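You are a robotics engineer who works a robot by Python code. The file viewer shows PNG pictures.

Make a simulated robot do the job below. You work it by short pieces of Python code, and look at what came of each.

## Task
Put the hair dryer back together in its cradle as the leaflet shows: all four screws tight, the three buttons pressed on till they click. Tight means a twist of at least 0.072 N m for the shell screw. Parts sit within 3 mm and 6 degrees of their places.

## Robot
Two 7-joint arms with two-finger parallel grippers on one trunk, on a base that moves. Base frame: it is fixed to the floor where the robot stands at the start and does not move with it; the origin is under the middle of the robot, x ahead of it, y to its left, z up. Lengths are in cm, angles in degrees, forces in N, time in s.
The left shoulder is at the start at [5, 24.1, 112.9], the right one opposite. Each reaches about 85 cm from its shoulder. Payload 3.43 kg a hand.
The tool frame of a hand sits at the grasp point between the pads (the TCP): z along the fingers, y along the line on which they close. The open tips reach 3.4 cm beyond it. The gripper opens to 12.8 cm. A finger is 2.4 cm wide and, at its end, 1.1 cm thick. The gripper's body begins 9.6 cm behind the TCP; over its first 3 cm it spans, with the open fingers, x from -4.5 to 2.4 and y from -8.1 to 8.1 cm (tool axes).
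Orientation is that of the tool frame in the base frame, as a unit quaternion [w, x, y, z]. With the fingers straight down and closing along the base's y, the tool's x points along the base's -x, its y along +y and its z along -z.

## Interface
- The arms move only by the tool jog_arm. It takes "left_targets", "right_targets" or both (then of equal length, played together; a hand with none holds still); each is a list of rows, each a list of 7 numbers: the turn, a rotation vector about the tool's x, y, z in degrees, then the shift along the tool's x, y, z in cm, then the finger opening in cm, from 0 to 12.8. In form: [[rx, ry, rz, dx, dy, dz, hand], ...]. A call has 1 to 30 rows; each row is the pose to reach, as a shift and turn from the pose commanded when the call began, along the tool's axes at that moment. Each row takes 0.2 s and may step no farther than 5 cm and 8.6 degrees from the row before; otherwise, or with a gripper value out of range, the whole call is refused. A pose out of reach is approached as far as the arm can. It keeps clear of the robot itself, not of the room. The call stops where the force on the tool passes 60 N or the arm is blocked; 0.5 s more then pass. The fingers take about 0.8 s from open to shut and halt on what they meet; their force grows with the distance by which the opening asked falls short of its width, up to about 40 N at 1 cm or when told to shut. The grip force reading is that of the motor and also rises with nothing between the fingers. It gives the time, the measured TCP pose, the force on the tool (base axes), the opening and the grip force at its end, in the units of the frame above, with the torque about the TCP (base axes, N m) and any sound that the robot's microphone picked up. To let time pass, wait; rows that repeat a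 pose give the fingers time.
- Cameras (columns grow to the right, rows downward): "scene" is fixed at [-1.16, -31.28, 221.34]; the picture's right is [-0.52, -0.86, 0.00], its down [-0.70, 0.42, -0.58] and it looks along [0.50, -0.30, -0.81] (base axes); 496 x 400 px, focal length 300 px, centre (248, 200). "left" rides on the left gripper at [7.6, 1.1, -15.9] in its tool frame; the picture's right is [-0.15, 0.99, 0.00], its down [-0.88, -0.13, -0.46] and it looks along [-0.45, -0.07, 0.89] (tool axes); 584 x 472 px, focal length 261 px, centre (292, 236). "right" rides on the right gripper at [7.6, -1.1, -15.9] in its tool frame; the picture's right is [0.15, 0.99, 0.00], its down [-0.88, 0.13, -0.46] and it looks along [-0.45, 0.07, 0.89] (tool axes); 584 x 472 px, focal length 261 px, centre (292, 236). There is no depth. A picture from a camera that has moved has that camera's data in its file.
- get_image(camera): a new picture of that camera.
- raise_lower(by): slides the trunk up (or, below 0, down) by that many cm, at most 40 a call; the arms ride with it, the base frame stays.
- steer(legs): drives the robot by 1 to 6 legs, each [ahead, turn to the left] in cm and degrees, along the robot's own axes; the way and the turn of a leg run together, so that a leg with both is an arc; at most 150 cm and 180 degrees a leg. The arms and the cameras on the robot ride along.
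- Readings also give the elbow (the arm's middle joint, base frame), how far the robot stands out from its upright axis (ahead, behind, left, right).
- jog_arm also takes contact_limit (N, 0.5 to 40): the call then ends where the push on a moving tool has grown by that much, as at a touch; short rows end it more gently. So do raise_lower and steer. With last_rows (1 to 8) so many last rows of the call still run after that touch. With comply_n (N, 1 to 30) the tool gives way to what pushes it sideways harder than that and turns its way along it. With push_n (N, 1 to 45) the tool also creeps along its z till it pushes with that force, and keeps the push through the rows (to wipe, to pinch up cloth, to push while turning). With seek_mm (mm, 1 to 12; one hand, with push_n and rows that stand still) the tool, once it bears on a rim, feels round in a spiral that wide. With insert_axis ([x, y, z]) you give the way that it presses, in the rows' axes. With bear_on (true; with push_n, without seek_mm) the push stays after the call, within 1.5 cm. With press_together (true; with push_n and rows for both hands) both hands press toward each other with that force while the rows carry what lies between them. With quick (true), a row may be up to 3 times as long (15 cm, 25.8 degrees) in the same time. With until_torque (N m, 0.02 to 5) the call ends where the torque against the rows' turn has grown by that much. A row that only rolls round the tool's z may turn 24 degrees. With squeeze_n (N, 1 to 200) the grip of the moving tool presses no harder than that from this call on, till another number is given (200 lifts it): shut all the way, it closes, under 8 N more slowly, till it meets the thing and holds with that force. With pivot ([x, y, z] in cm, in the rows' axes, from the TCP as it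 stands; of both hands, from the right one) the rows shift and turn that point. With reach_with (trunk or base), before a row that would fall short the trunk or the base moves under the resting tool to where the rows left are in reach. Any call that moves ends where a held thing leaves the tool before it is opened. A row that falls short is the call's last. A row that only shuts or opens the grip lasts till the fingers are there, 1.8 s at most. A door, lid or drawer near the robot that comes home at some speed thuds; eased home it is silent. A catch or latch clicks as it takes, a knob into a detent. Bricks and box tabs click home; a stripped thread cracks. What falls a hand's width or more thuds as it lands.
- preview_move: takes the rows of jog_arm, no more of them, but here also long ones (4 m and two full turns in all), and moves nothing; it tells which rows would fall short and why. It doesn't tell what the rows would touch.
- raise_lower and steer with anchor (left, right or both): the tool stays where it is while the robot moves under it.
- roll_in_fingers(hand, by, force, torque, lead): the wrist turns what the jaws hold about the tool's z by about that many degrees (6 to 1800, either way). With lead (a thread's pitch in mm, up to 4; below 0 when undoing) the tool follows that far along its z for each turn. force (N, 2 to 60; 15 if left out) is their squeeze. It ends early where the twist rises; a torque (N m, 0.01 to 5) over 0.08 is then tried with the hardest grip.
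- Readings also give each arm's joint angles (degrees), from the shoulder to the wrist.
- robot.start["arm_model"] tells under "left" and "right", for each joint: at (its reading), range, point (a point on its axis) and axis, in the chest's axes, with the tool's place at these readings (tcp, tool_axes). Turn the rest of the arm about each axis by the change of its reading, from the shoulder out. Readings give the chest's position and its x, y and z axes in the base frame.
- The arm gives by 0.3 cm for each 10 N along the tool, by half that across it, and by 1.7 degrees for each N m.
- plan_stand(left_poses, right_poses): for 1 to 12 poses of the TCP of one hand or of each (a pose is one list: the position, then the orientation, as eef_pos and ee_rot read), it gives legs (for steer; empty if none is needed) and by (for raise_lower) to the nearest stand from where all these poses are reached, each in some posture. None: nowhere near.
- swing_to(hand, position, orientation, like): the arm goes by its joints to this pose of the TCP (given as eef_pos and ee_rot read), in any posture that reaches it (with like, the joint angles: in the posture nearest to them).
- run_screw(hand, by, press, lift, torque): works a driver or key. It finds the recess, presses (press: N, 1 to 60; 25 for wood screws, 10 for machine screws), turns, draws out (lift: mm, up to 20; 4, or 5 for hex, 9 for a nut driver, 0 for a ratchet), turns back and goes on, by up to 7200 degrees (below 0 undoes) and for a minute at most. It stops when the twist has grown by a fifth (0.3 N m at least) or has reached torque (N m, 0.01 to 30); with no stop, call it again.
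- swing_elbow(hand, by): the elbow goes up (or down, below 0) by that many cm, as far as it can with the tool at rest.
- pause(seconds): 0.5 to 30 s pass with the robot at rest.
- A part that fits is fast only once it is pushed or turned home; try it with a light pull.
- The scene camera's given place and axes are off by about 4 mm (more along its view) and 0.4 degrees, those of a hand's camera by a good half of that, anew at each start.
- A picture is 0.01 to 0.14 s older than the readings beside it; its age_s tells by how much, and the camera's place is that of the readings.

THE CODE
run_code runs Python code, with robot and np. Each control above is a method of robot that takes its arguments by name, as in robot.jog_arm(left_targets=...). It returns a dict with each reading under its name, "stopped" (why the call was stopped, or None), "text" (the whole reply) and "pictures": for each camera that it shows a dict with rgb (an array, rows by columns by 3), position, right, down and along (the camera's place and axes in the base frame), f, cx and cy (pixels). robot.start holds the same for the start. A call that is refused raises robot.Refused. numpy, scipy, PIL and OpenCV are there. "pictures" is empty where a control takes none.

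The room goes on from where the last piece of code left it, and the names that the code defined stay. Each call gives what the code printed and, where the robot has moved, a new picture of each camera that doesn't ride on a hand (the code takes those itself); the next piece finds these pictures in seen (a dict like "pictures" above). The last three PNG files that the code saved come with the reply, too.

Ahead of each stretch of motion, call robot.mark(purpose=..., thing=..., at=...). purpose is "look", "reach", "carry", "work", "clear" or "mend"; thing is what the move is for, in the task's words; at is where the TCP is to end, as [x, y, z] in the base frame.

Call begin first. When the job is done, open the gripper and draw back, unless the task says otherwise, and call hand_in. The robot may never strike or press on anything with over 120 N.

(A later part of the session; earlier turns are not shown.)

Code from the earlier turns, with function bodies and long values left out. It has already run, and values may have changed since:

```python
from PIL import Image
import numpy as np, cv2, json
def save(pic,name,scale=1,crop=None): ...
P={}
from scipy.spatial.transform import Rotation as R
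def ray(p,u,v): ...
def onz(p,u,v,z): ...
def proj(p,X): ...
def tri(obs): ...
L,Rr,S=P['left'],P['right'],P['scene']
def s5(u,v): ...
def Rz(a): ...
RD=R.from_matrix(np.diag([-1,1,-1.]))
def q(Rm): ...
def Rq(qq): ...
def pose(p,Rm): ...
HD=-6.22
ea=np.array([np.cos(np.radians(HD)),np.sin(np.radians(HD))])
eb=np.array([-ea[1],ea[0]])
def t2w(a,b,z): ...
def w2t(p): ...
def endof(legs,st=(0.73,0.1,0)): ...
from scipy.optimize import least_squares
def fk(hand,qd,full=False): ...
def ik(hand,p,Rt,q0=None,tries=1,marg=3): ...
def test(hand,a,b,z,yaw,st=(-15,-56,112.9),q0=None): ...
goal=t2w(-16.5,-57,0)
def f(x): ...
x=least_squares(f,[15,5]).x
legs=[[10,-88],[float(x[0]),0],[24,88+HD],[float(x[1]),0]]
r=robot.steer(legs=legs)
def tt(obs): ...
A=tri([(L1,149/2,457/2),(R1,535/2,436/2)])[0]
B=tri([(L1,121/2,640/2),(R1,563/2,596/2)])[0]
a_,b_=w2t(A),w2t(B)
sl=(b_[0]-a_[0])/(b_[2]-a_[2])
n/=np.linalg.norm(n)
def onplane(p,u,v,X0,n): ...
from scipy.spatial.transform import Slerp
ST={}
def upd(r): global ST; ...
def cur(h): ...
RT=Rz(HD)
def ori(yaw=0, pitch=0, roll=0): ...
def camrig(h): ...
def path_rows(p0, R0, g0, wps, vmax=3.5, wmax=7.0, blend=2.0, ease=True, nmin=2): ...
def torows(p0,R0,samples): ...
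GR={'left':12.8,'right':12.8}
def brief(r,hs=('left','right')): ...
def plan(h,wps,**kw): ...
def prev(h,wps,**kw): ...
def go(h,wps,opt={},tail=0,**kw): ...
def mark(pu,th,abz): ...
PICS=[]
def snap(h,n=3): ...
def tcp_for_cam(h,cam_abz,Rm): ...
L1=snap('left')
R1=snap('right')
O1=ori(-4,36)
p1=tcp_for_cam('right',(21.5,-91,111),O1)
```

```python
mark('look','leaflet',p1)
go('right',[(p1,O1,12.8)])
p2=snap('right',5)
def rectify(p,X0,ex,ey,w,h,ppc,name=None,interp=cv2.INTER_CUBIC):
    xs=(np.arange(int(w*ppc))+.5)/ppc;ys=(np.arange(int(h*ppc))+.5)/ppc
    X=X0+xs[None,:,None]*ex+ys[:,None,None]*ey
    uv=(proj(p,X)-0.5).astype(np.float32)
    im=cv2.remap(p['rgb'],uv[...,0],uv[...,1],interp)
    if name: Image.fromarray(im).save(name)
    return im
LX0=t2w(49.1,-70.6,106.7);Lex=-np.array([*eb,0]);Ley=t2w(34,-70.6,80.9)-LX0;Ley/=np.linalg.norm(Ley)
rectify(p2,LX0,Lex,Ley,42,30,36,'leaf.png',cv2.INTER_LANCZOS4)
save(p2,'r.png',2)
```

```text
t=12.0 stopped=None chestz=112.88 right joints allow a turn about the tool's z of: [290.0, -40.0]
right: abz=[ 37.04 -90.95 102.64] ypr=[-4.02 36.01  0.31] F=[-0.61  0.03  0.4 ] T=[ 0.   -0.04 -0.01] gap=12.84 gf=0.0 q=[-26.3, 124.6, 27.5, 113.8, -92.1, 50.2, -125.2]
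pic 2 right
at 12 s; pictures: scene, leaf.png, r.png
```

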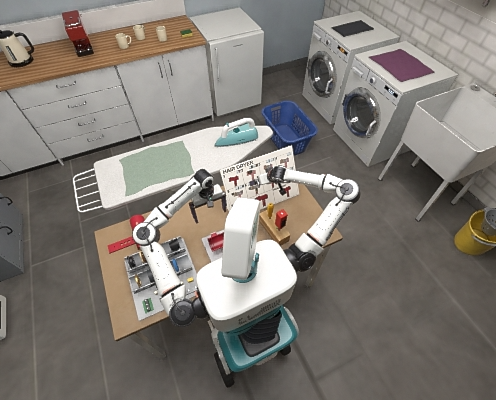

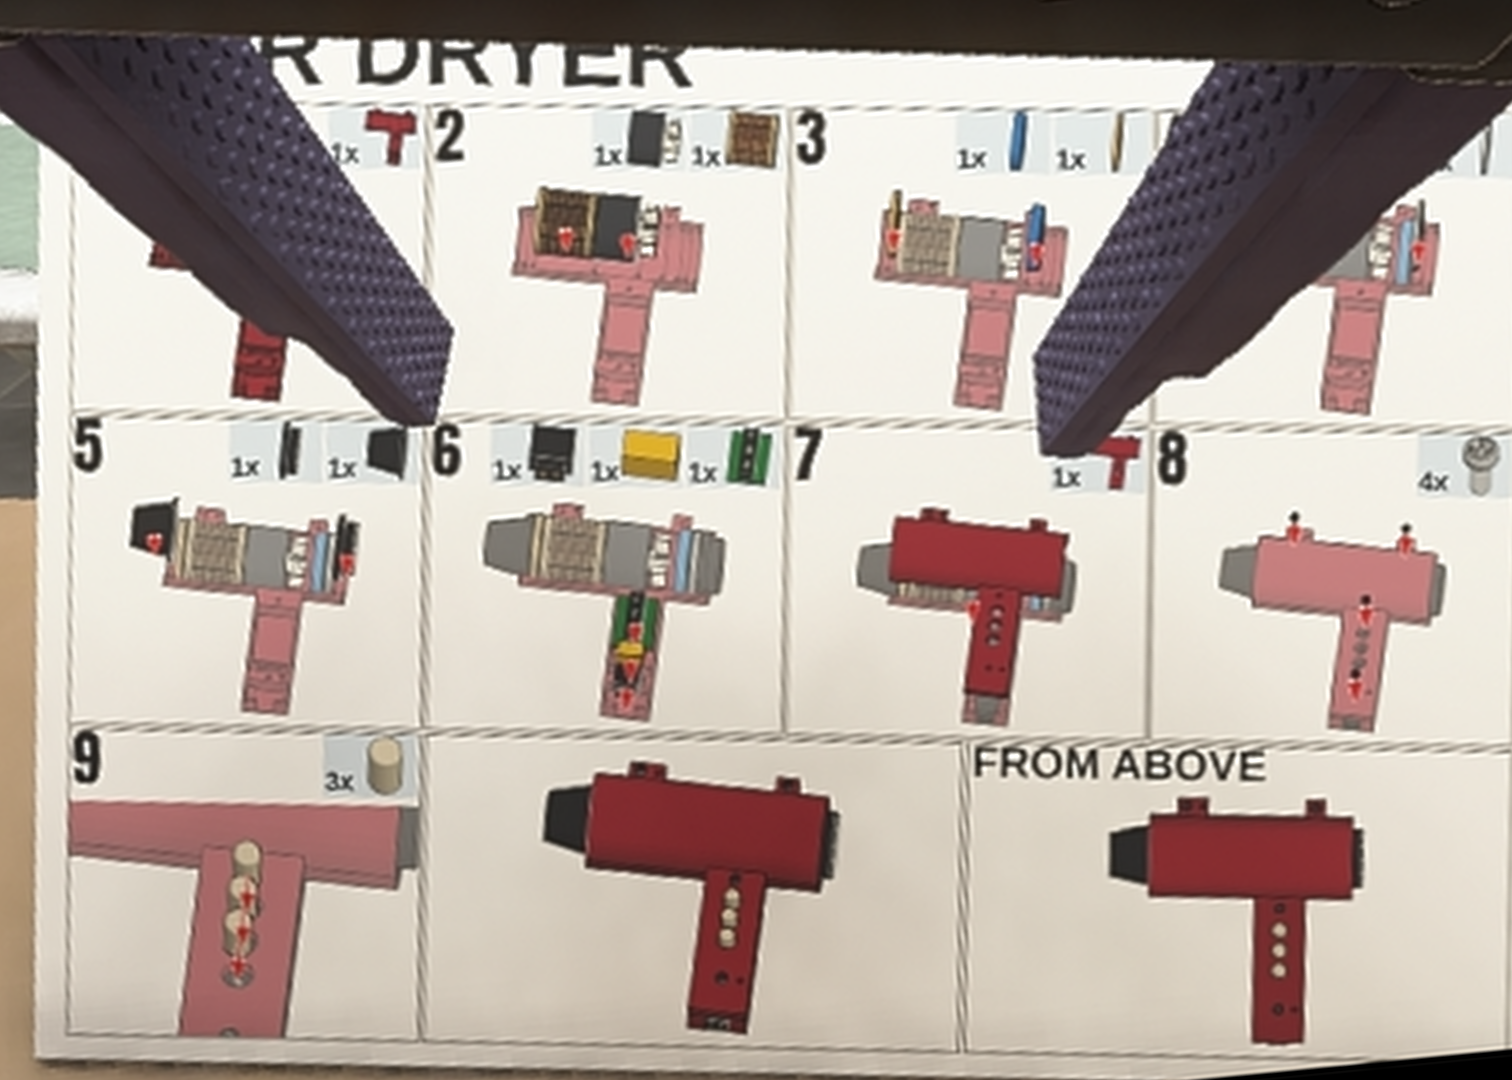

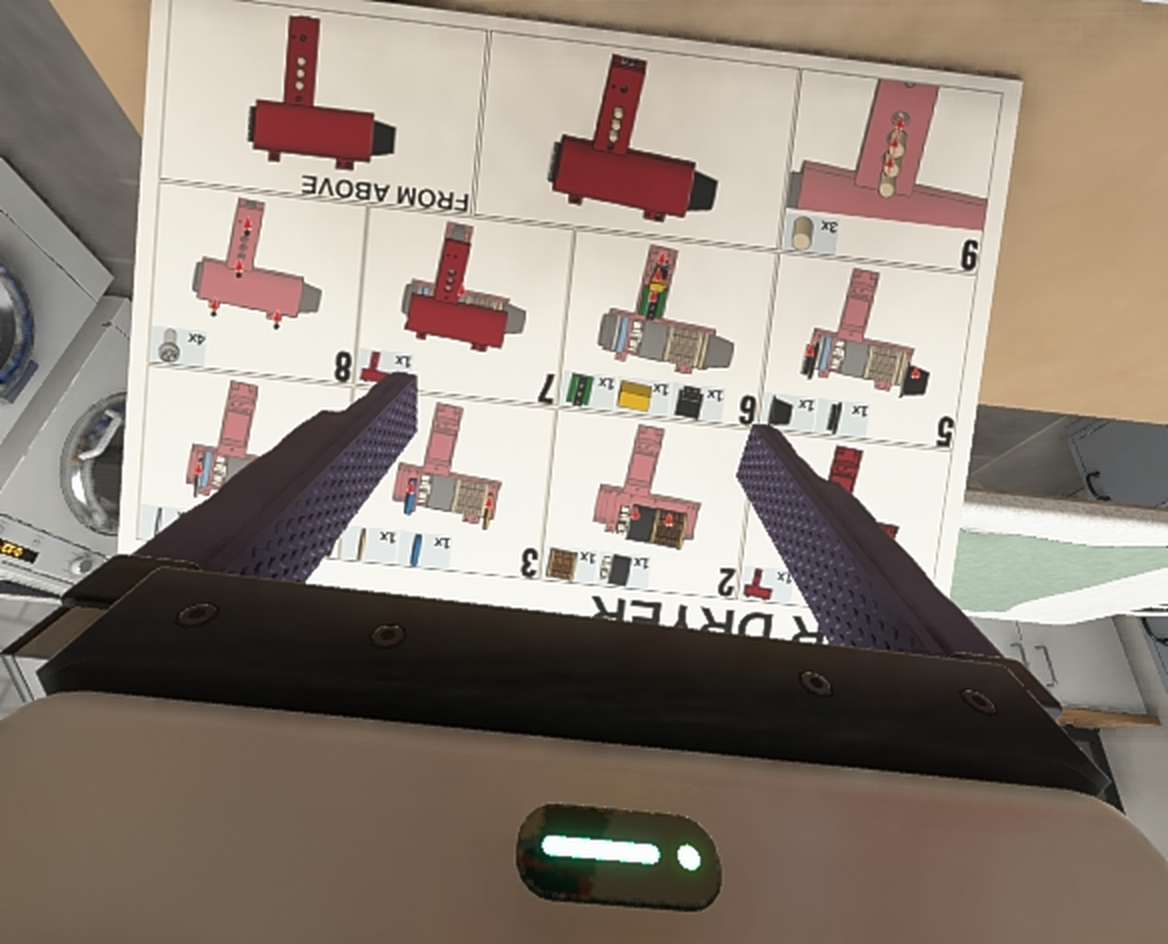

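```python
def cell(p,x,y,w,h,ppc): return rectify(p,LX0+x*Lex+y*Ley,Lex,Ley,w,h,ppc,None,cv2.INTER_LANCZOS4)
Image.fromarray(cell(p2,11.5,2.5,21,9.5,70)).save('a.png')
Image.fromarray(cell(p2,1.5,11.3,21,9.5,70)).save('b.png')
Image.fromarray(cell(p2,21.5,11.3,21,9.5,70)).save('c.png')
```

```text
at 12 s; pictures: a.png, b.png, c.png
```

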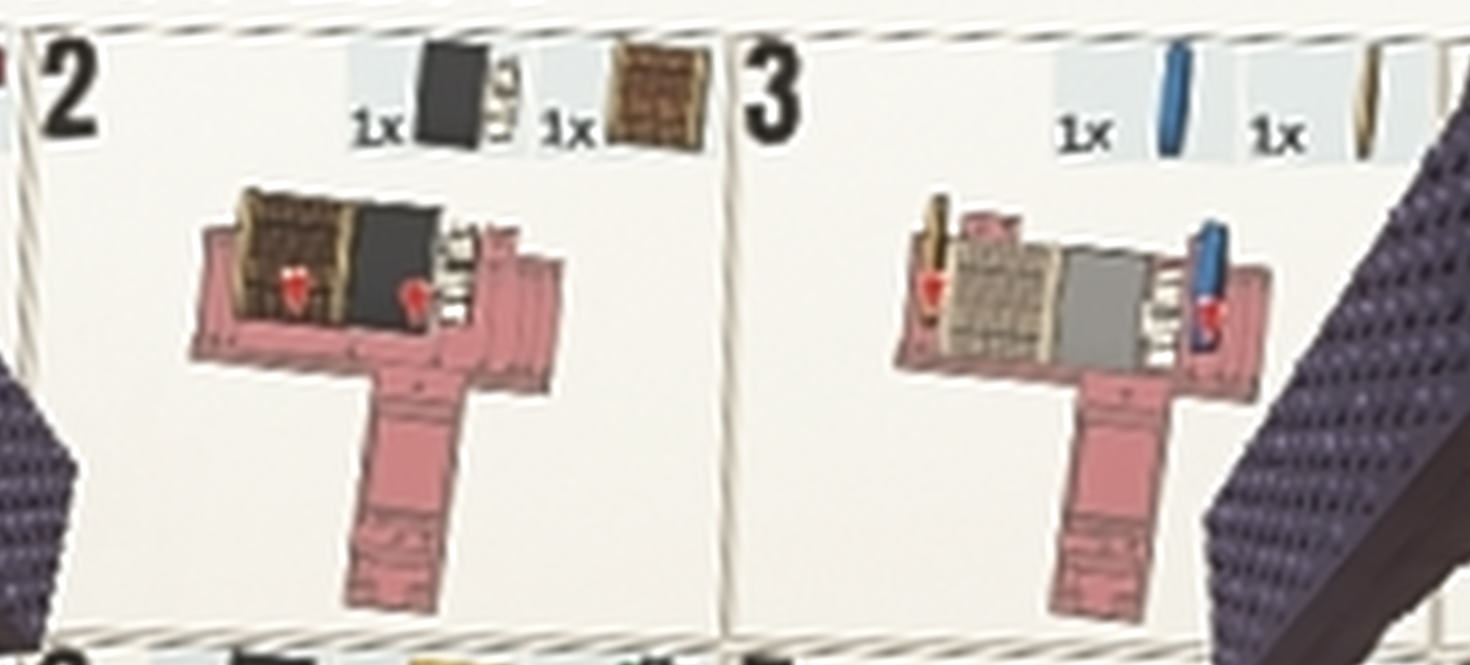

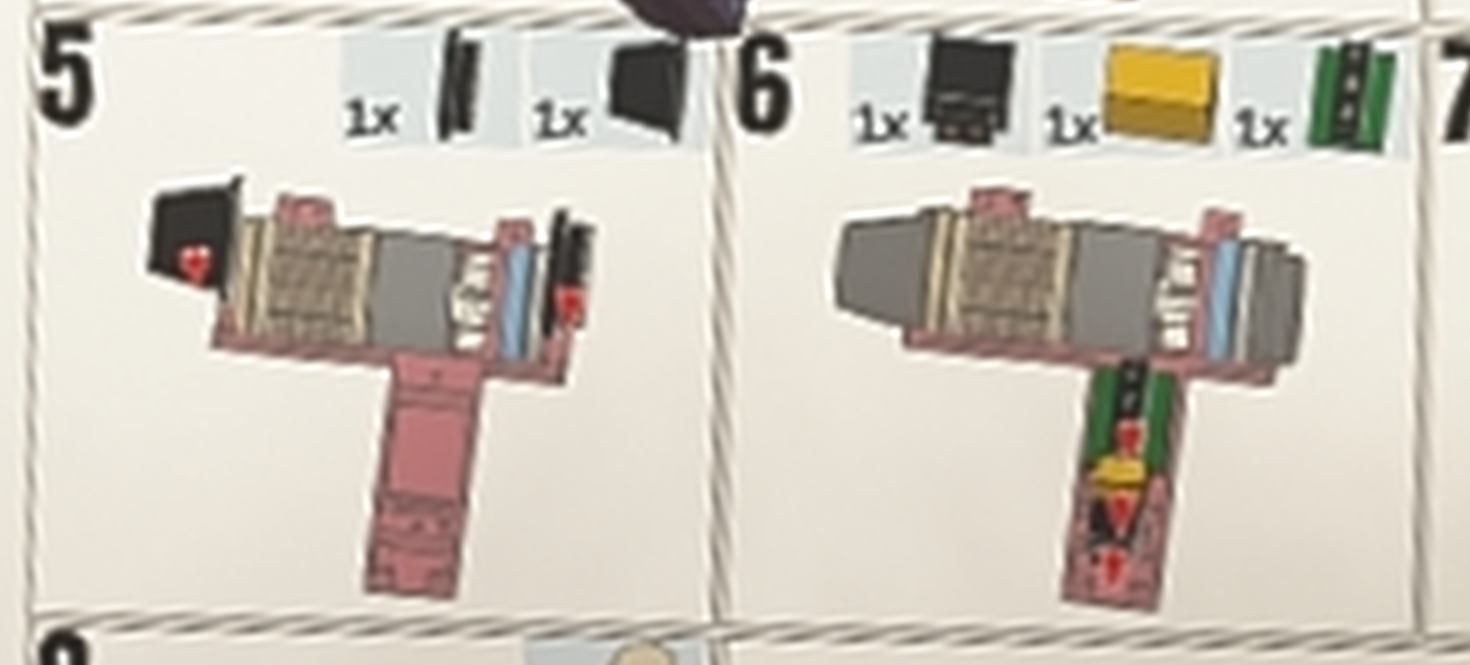

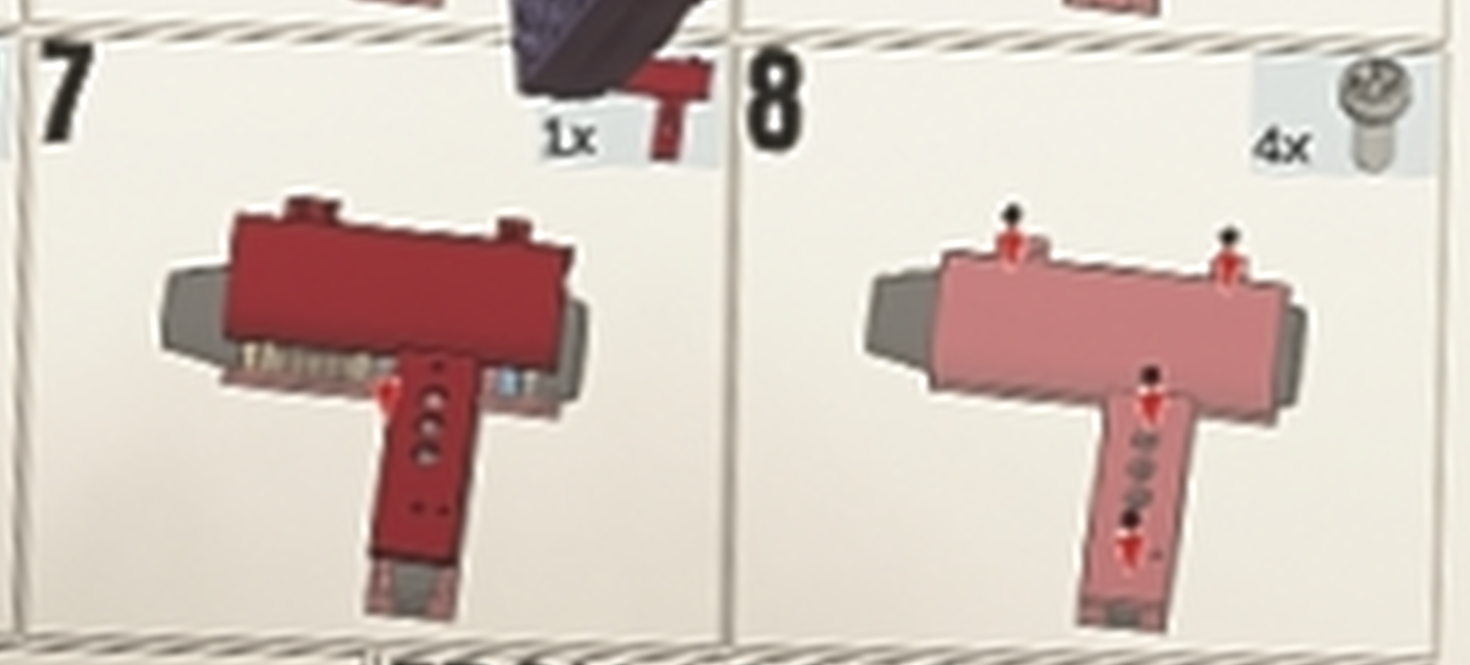

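```python
EA=np.array([*ea,0]);EB=np.array([*eb,0]);EZ=np.array([0,0,1.])
def top(p,a0,a1,b0,b1,z,ppc,name=None,grid=1):
    # natural view: far is up, left is left
    im=rectify(p,t2w(a1,b1,z),-EB,-EA,b1-b0,a1-a0,ppc,None,cv2.INTER_CUBIC).copy()
    if grid:
        for b in range(int(np.ceil(b0)),int(b1)+1):
            x=int((b1-b)*ppc);cv2.line(im,(x,0),(x,12),(0,0,255),1);cv2.line(im,(x,im.shape[0]-12),(x,im.shape[0]),(0,0,255),1)
            if b%grid==0: cv2.putText(im,str(b),(x-16,26),0,0.45,(0,0,255),1)
        for a in range(int(np.ceil(a0)),int(a1)+1):
            y=int((a1-a)*ppc);cv2.line(im,(0,y),(12,y),(0,0,255),1);cv2.line(im,(im.shape[1]-12,y),(im.shape[1],y),(0,0,255),1)
            if a%grid==0: cv2.putText(im,str(a),(14,y+5),0,0.45,(0,0,255),1)
    if name: Image.fromarray(im).save(name)
    return im
top(L1,6,32,-75,-51,85.1,48,'a.png')
top(L1,12,40,-44,-14,84,42,'b.png')
top(R1,3,32,-75,-51,85.1,42,'c.png')
```

```text
at 12 s; pictures: a.png, b.png, c.png
```

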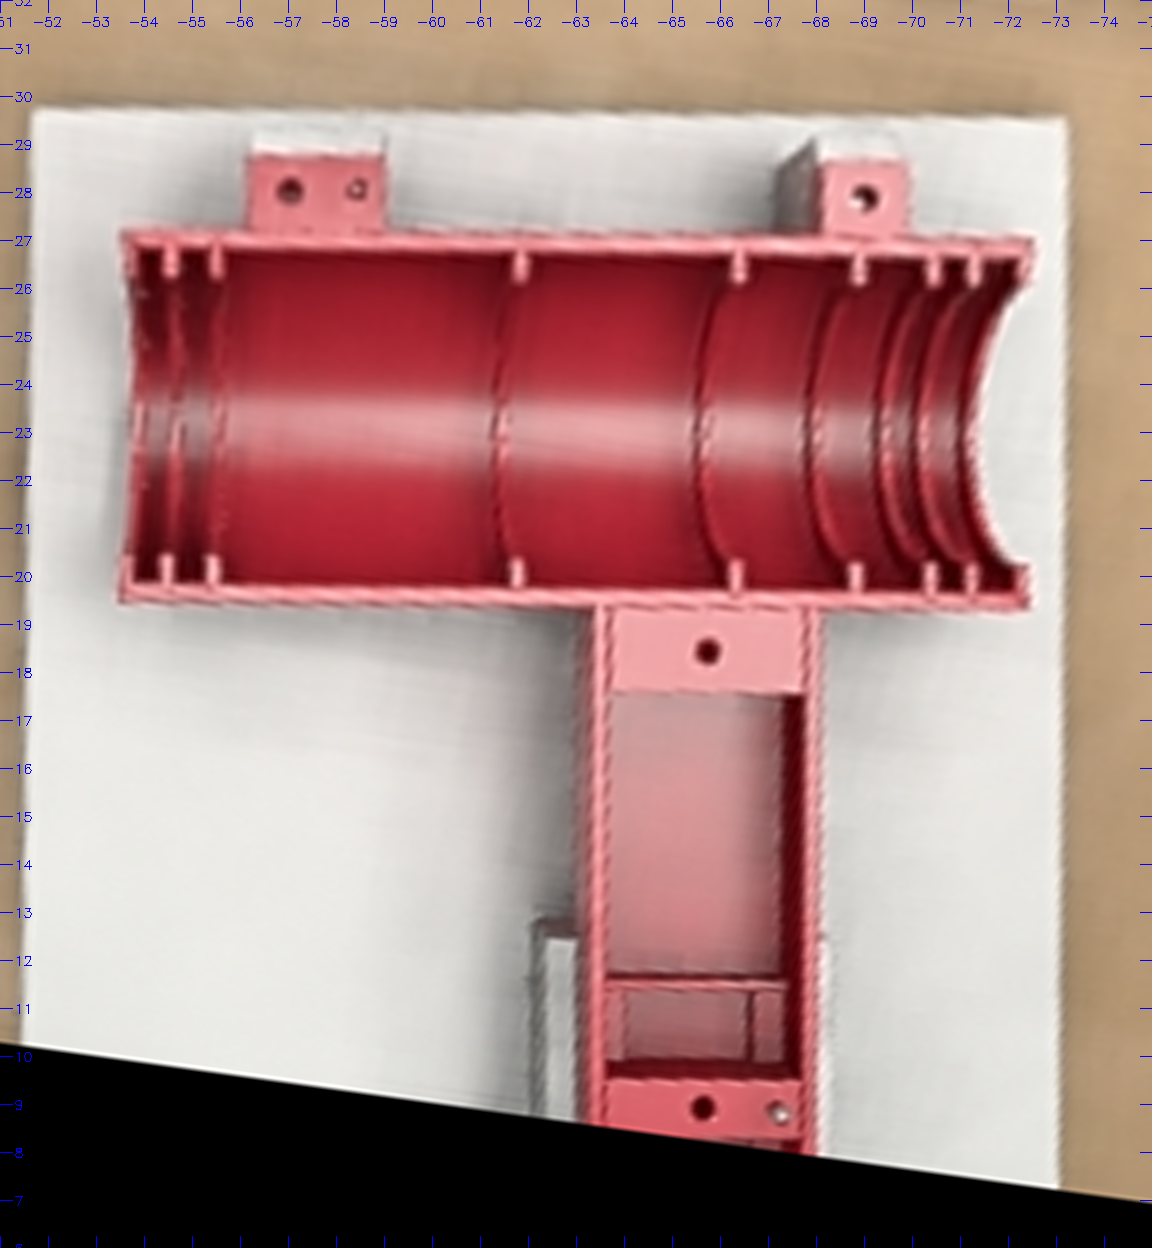

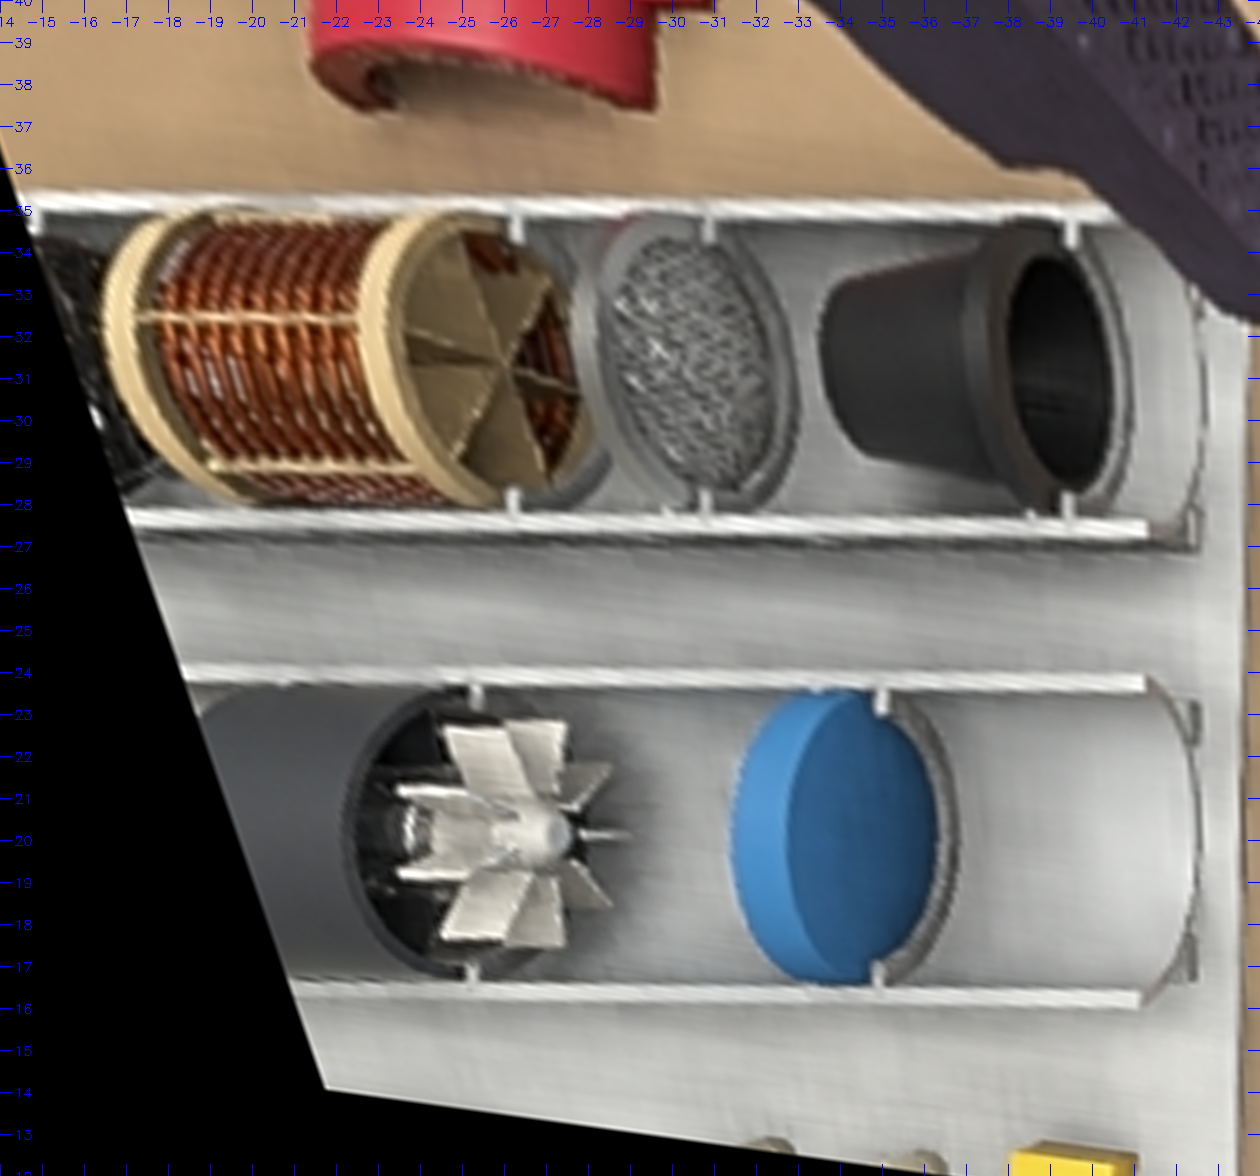

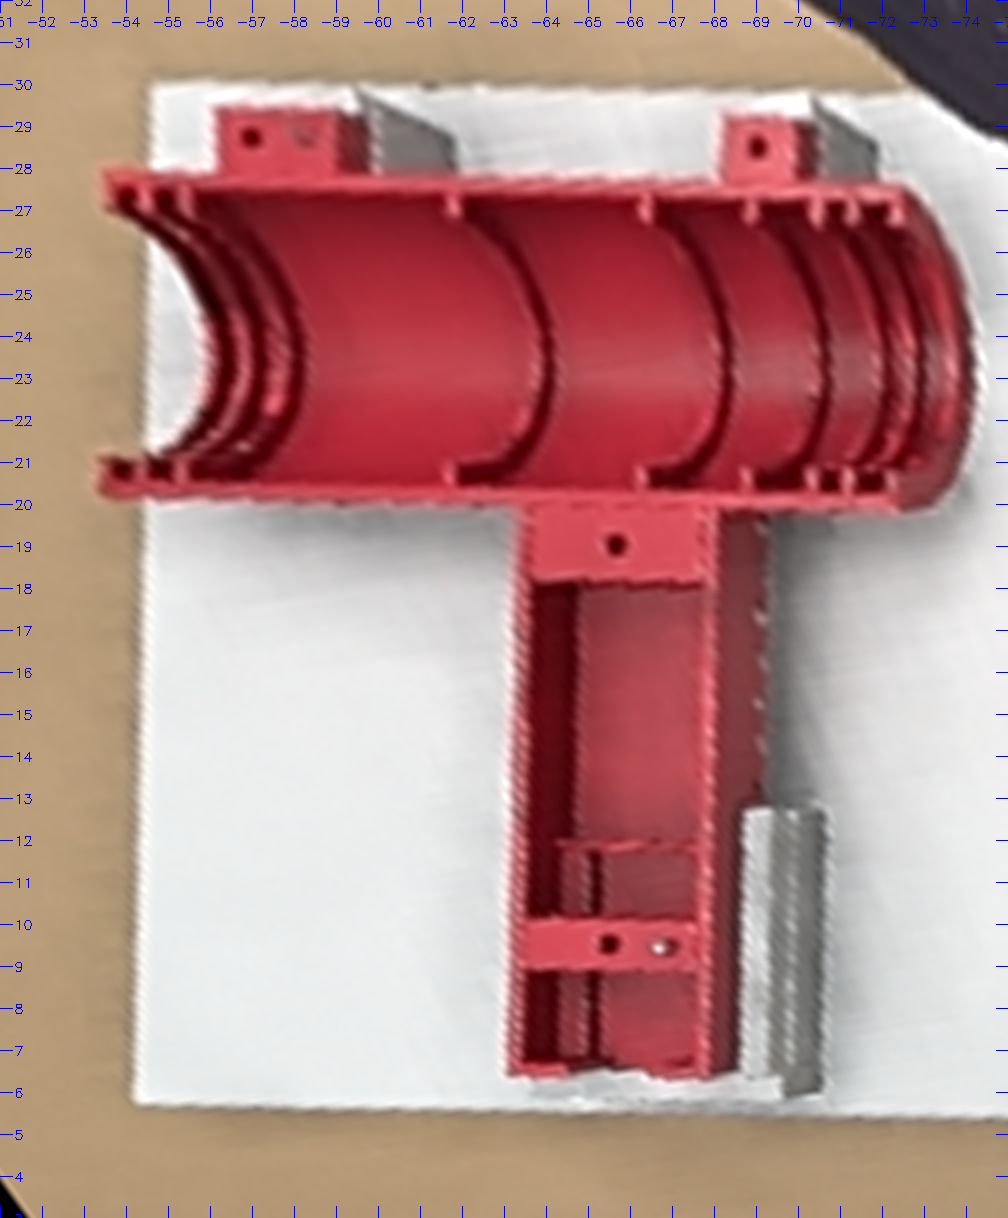

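```python
OM=ori(-90)
pa=(20.3,-24,96.5)
prev('left',[(pa,OM,10.0)])
mark('reach','motor with fan',(20.3,-24,88.6))
go('left',[(pa,OM,10.0)])
p3=snap('left')
save(p3,'l.png',2)
top(p3,2,40,-42,-9,85,32,'a.png')
```

```text
15 every row is in reach
t=15.3 stopped=None chestz=112.87 left joints allow a turn about the tool's z of: [130.0, -210.0]
left: abz=[ 20.28 -23.87  96.42] ypr=[-90.02  -0.01   0.16] F=[ 0.02 -0.2   0.2 ] T=[ 0.02 -0.01  0.04] gap=9.96 gf=0.0 q=[92.6, 73.5, -78.8, 120.2, 97.6, -101.4, -43.0]
pic 3 left
at 15 s; pictures: scene, l.png, a.png
```

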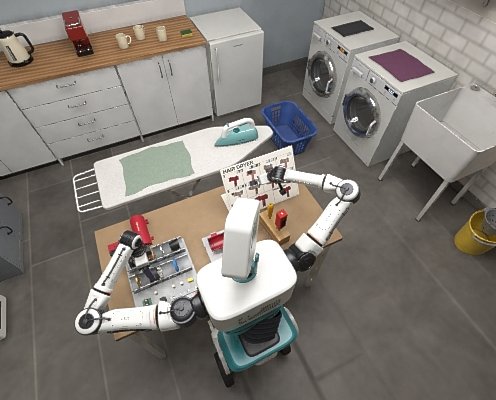

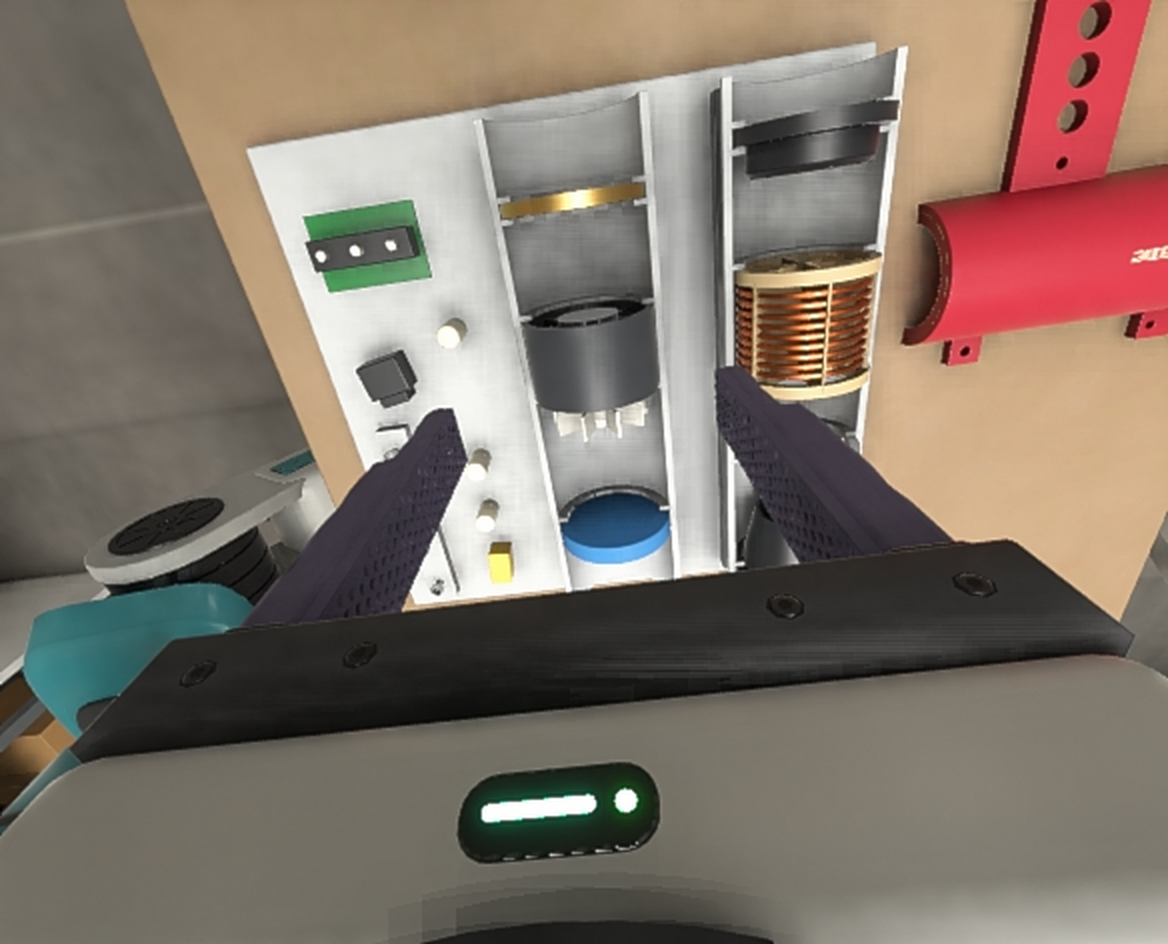

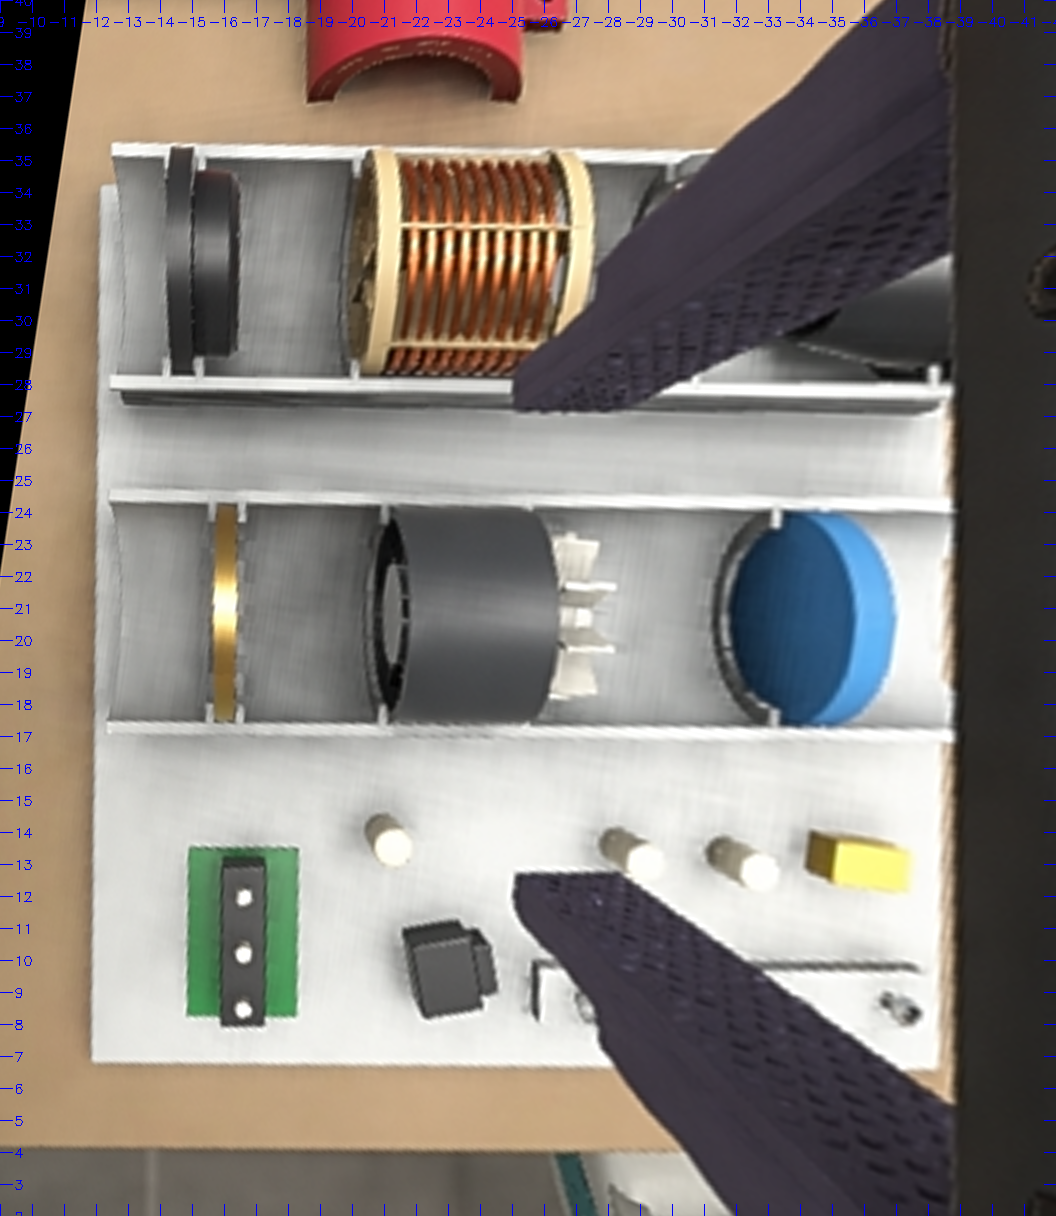

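```python
def crop(p,u0,v0,u1,v1,s,name=None,pts=None,gain=1.0,step=10):
    im=cv2.resize(p['rgb'][v0:v1,u0:u1],None,fx=s,fy=s,interpolation=cv2.INTER_CUBIC)
    if gain!=1: im=(255*(im/255.)**(1/gain)).astype(np.uint8)
    im=im.copy()
    for u in range((u0//step+1)*step,u1,step):
        cv2.line(im,(int((u-u0)*s),0),(int((u-u0)*s),10),(0,0,255),1);cv2.putText(im,str(u),(int((u-u0)*s)-14,22),0,0.42,(0,0,255),1)
    for v in range((v0//step+1)*step,v1,step):
        cv2.line(im,(0,int((v-v0)*s)),(10,int((v-v0)*s)),(0,0,255),1);cv2.putText(im,str(v),(12,int((v-v0)*s)+4),0,0.42,(0,0,255),1)
    if pts is not None:
        for u,v in pts: cv2.drawMarker(im,(int(round((u-u0)*s-.5)),int(round((v-v0)*s-.5))),(0,255,0),cv2.MARKER_CROSS,9,1)
    if name: Image.fromarray(im).save(name)
    return im
def toolpt(p,x): return p['tcp']+Rq(p['quat']).apply(x)
def tips(p): return [proj(p,toolpt(p,[sx*1.2,sy*(p['gap']/2+t),3.4])) for sx in(1,-1) for sy in(1,-1) for t in (0,1.1)]
ims=[]
for p,(u,u2) in [(L1,(175,365)),(p3,(195,345))]:
    ims.append(np.hstack([crop(p,u,190,u+60,250,10,None,tips(p),1.6),crop(p,u2,170,u2+60,230,10,None,tips(p),1.6)]))
Image.fromarray(np.vstack(ims)).save('a.png')
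for p in (L1,p3,R1,p2):
    Rm=Rq(p['quat']);print(Rm.inv().apply(p['position']-p['tcp']),np.round(Rm.inv().apply([p['right'],p['down'],p['along']]),4).tolist())
```

```text
[  7.64   1.17 -16.01] [[-0.1466, 0.9892, 0.0001], [-0.8807, -0.1304, -0.4553], [-0.4504, -0.0668, 0.8903]]
[  7.55   1.09 -15.86] [[-0.1481, 0.989, 0.0012], [-0.8808, -0.1314, -0.455], [-0.4499, -0.0684, 0.8904]]
[  7.72  -1.17 -15.95] [[0.1469, 0.9891, -0.0037], [-0.8812, 0.1291, -0.4548], [-0.4494, 0.07, 0.8906]]
[  7.6   -1.11 -16.  ] [[0.1439, 0.9896, -0.0007], [-0.8808, 0.1277, -0.4558], [-0.451, 0.0661, 0.8901]]
at 15 s; pictures: a.png
```

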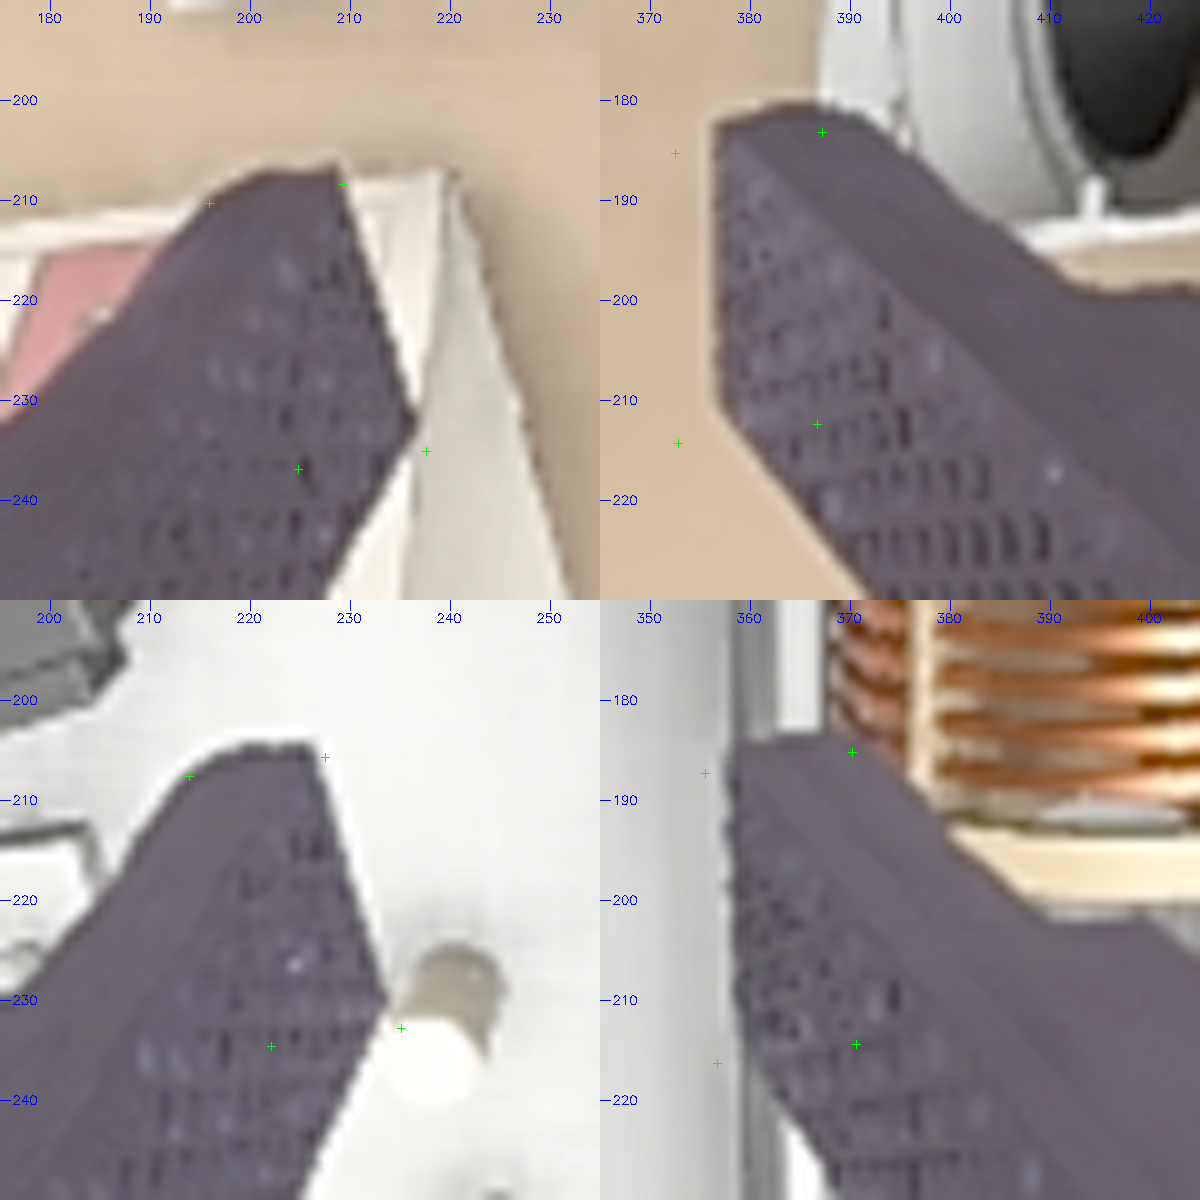

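```python
r=robot.get_image(camera='left');print(r.keys());print(r['text'])
Image.fromarray(np.vstack([crop(L1,450,185,584,255,9,gain=1.3),crop(L1,400,0,534,40,9)])).save('a.png')
Image.fromarray(np.hstack([crop(p3,444,0,584,195,6,gain=1.3),crop(p3,195,115,285,310,6)])).save('b.png')
Image.fromarray(np.vstack([crop(L,80,210,280,300,6),crop(Rr,260,210,460,300,6)])).save('c.png')
```

```text
dict_keys(['stopped', 'text', 'taken', 'pictures'])
taken
at 15 s; pictures: a.png, b.png, c.png
```

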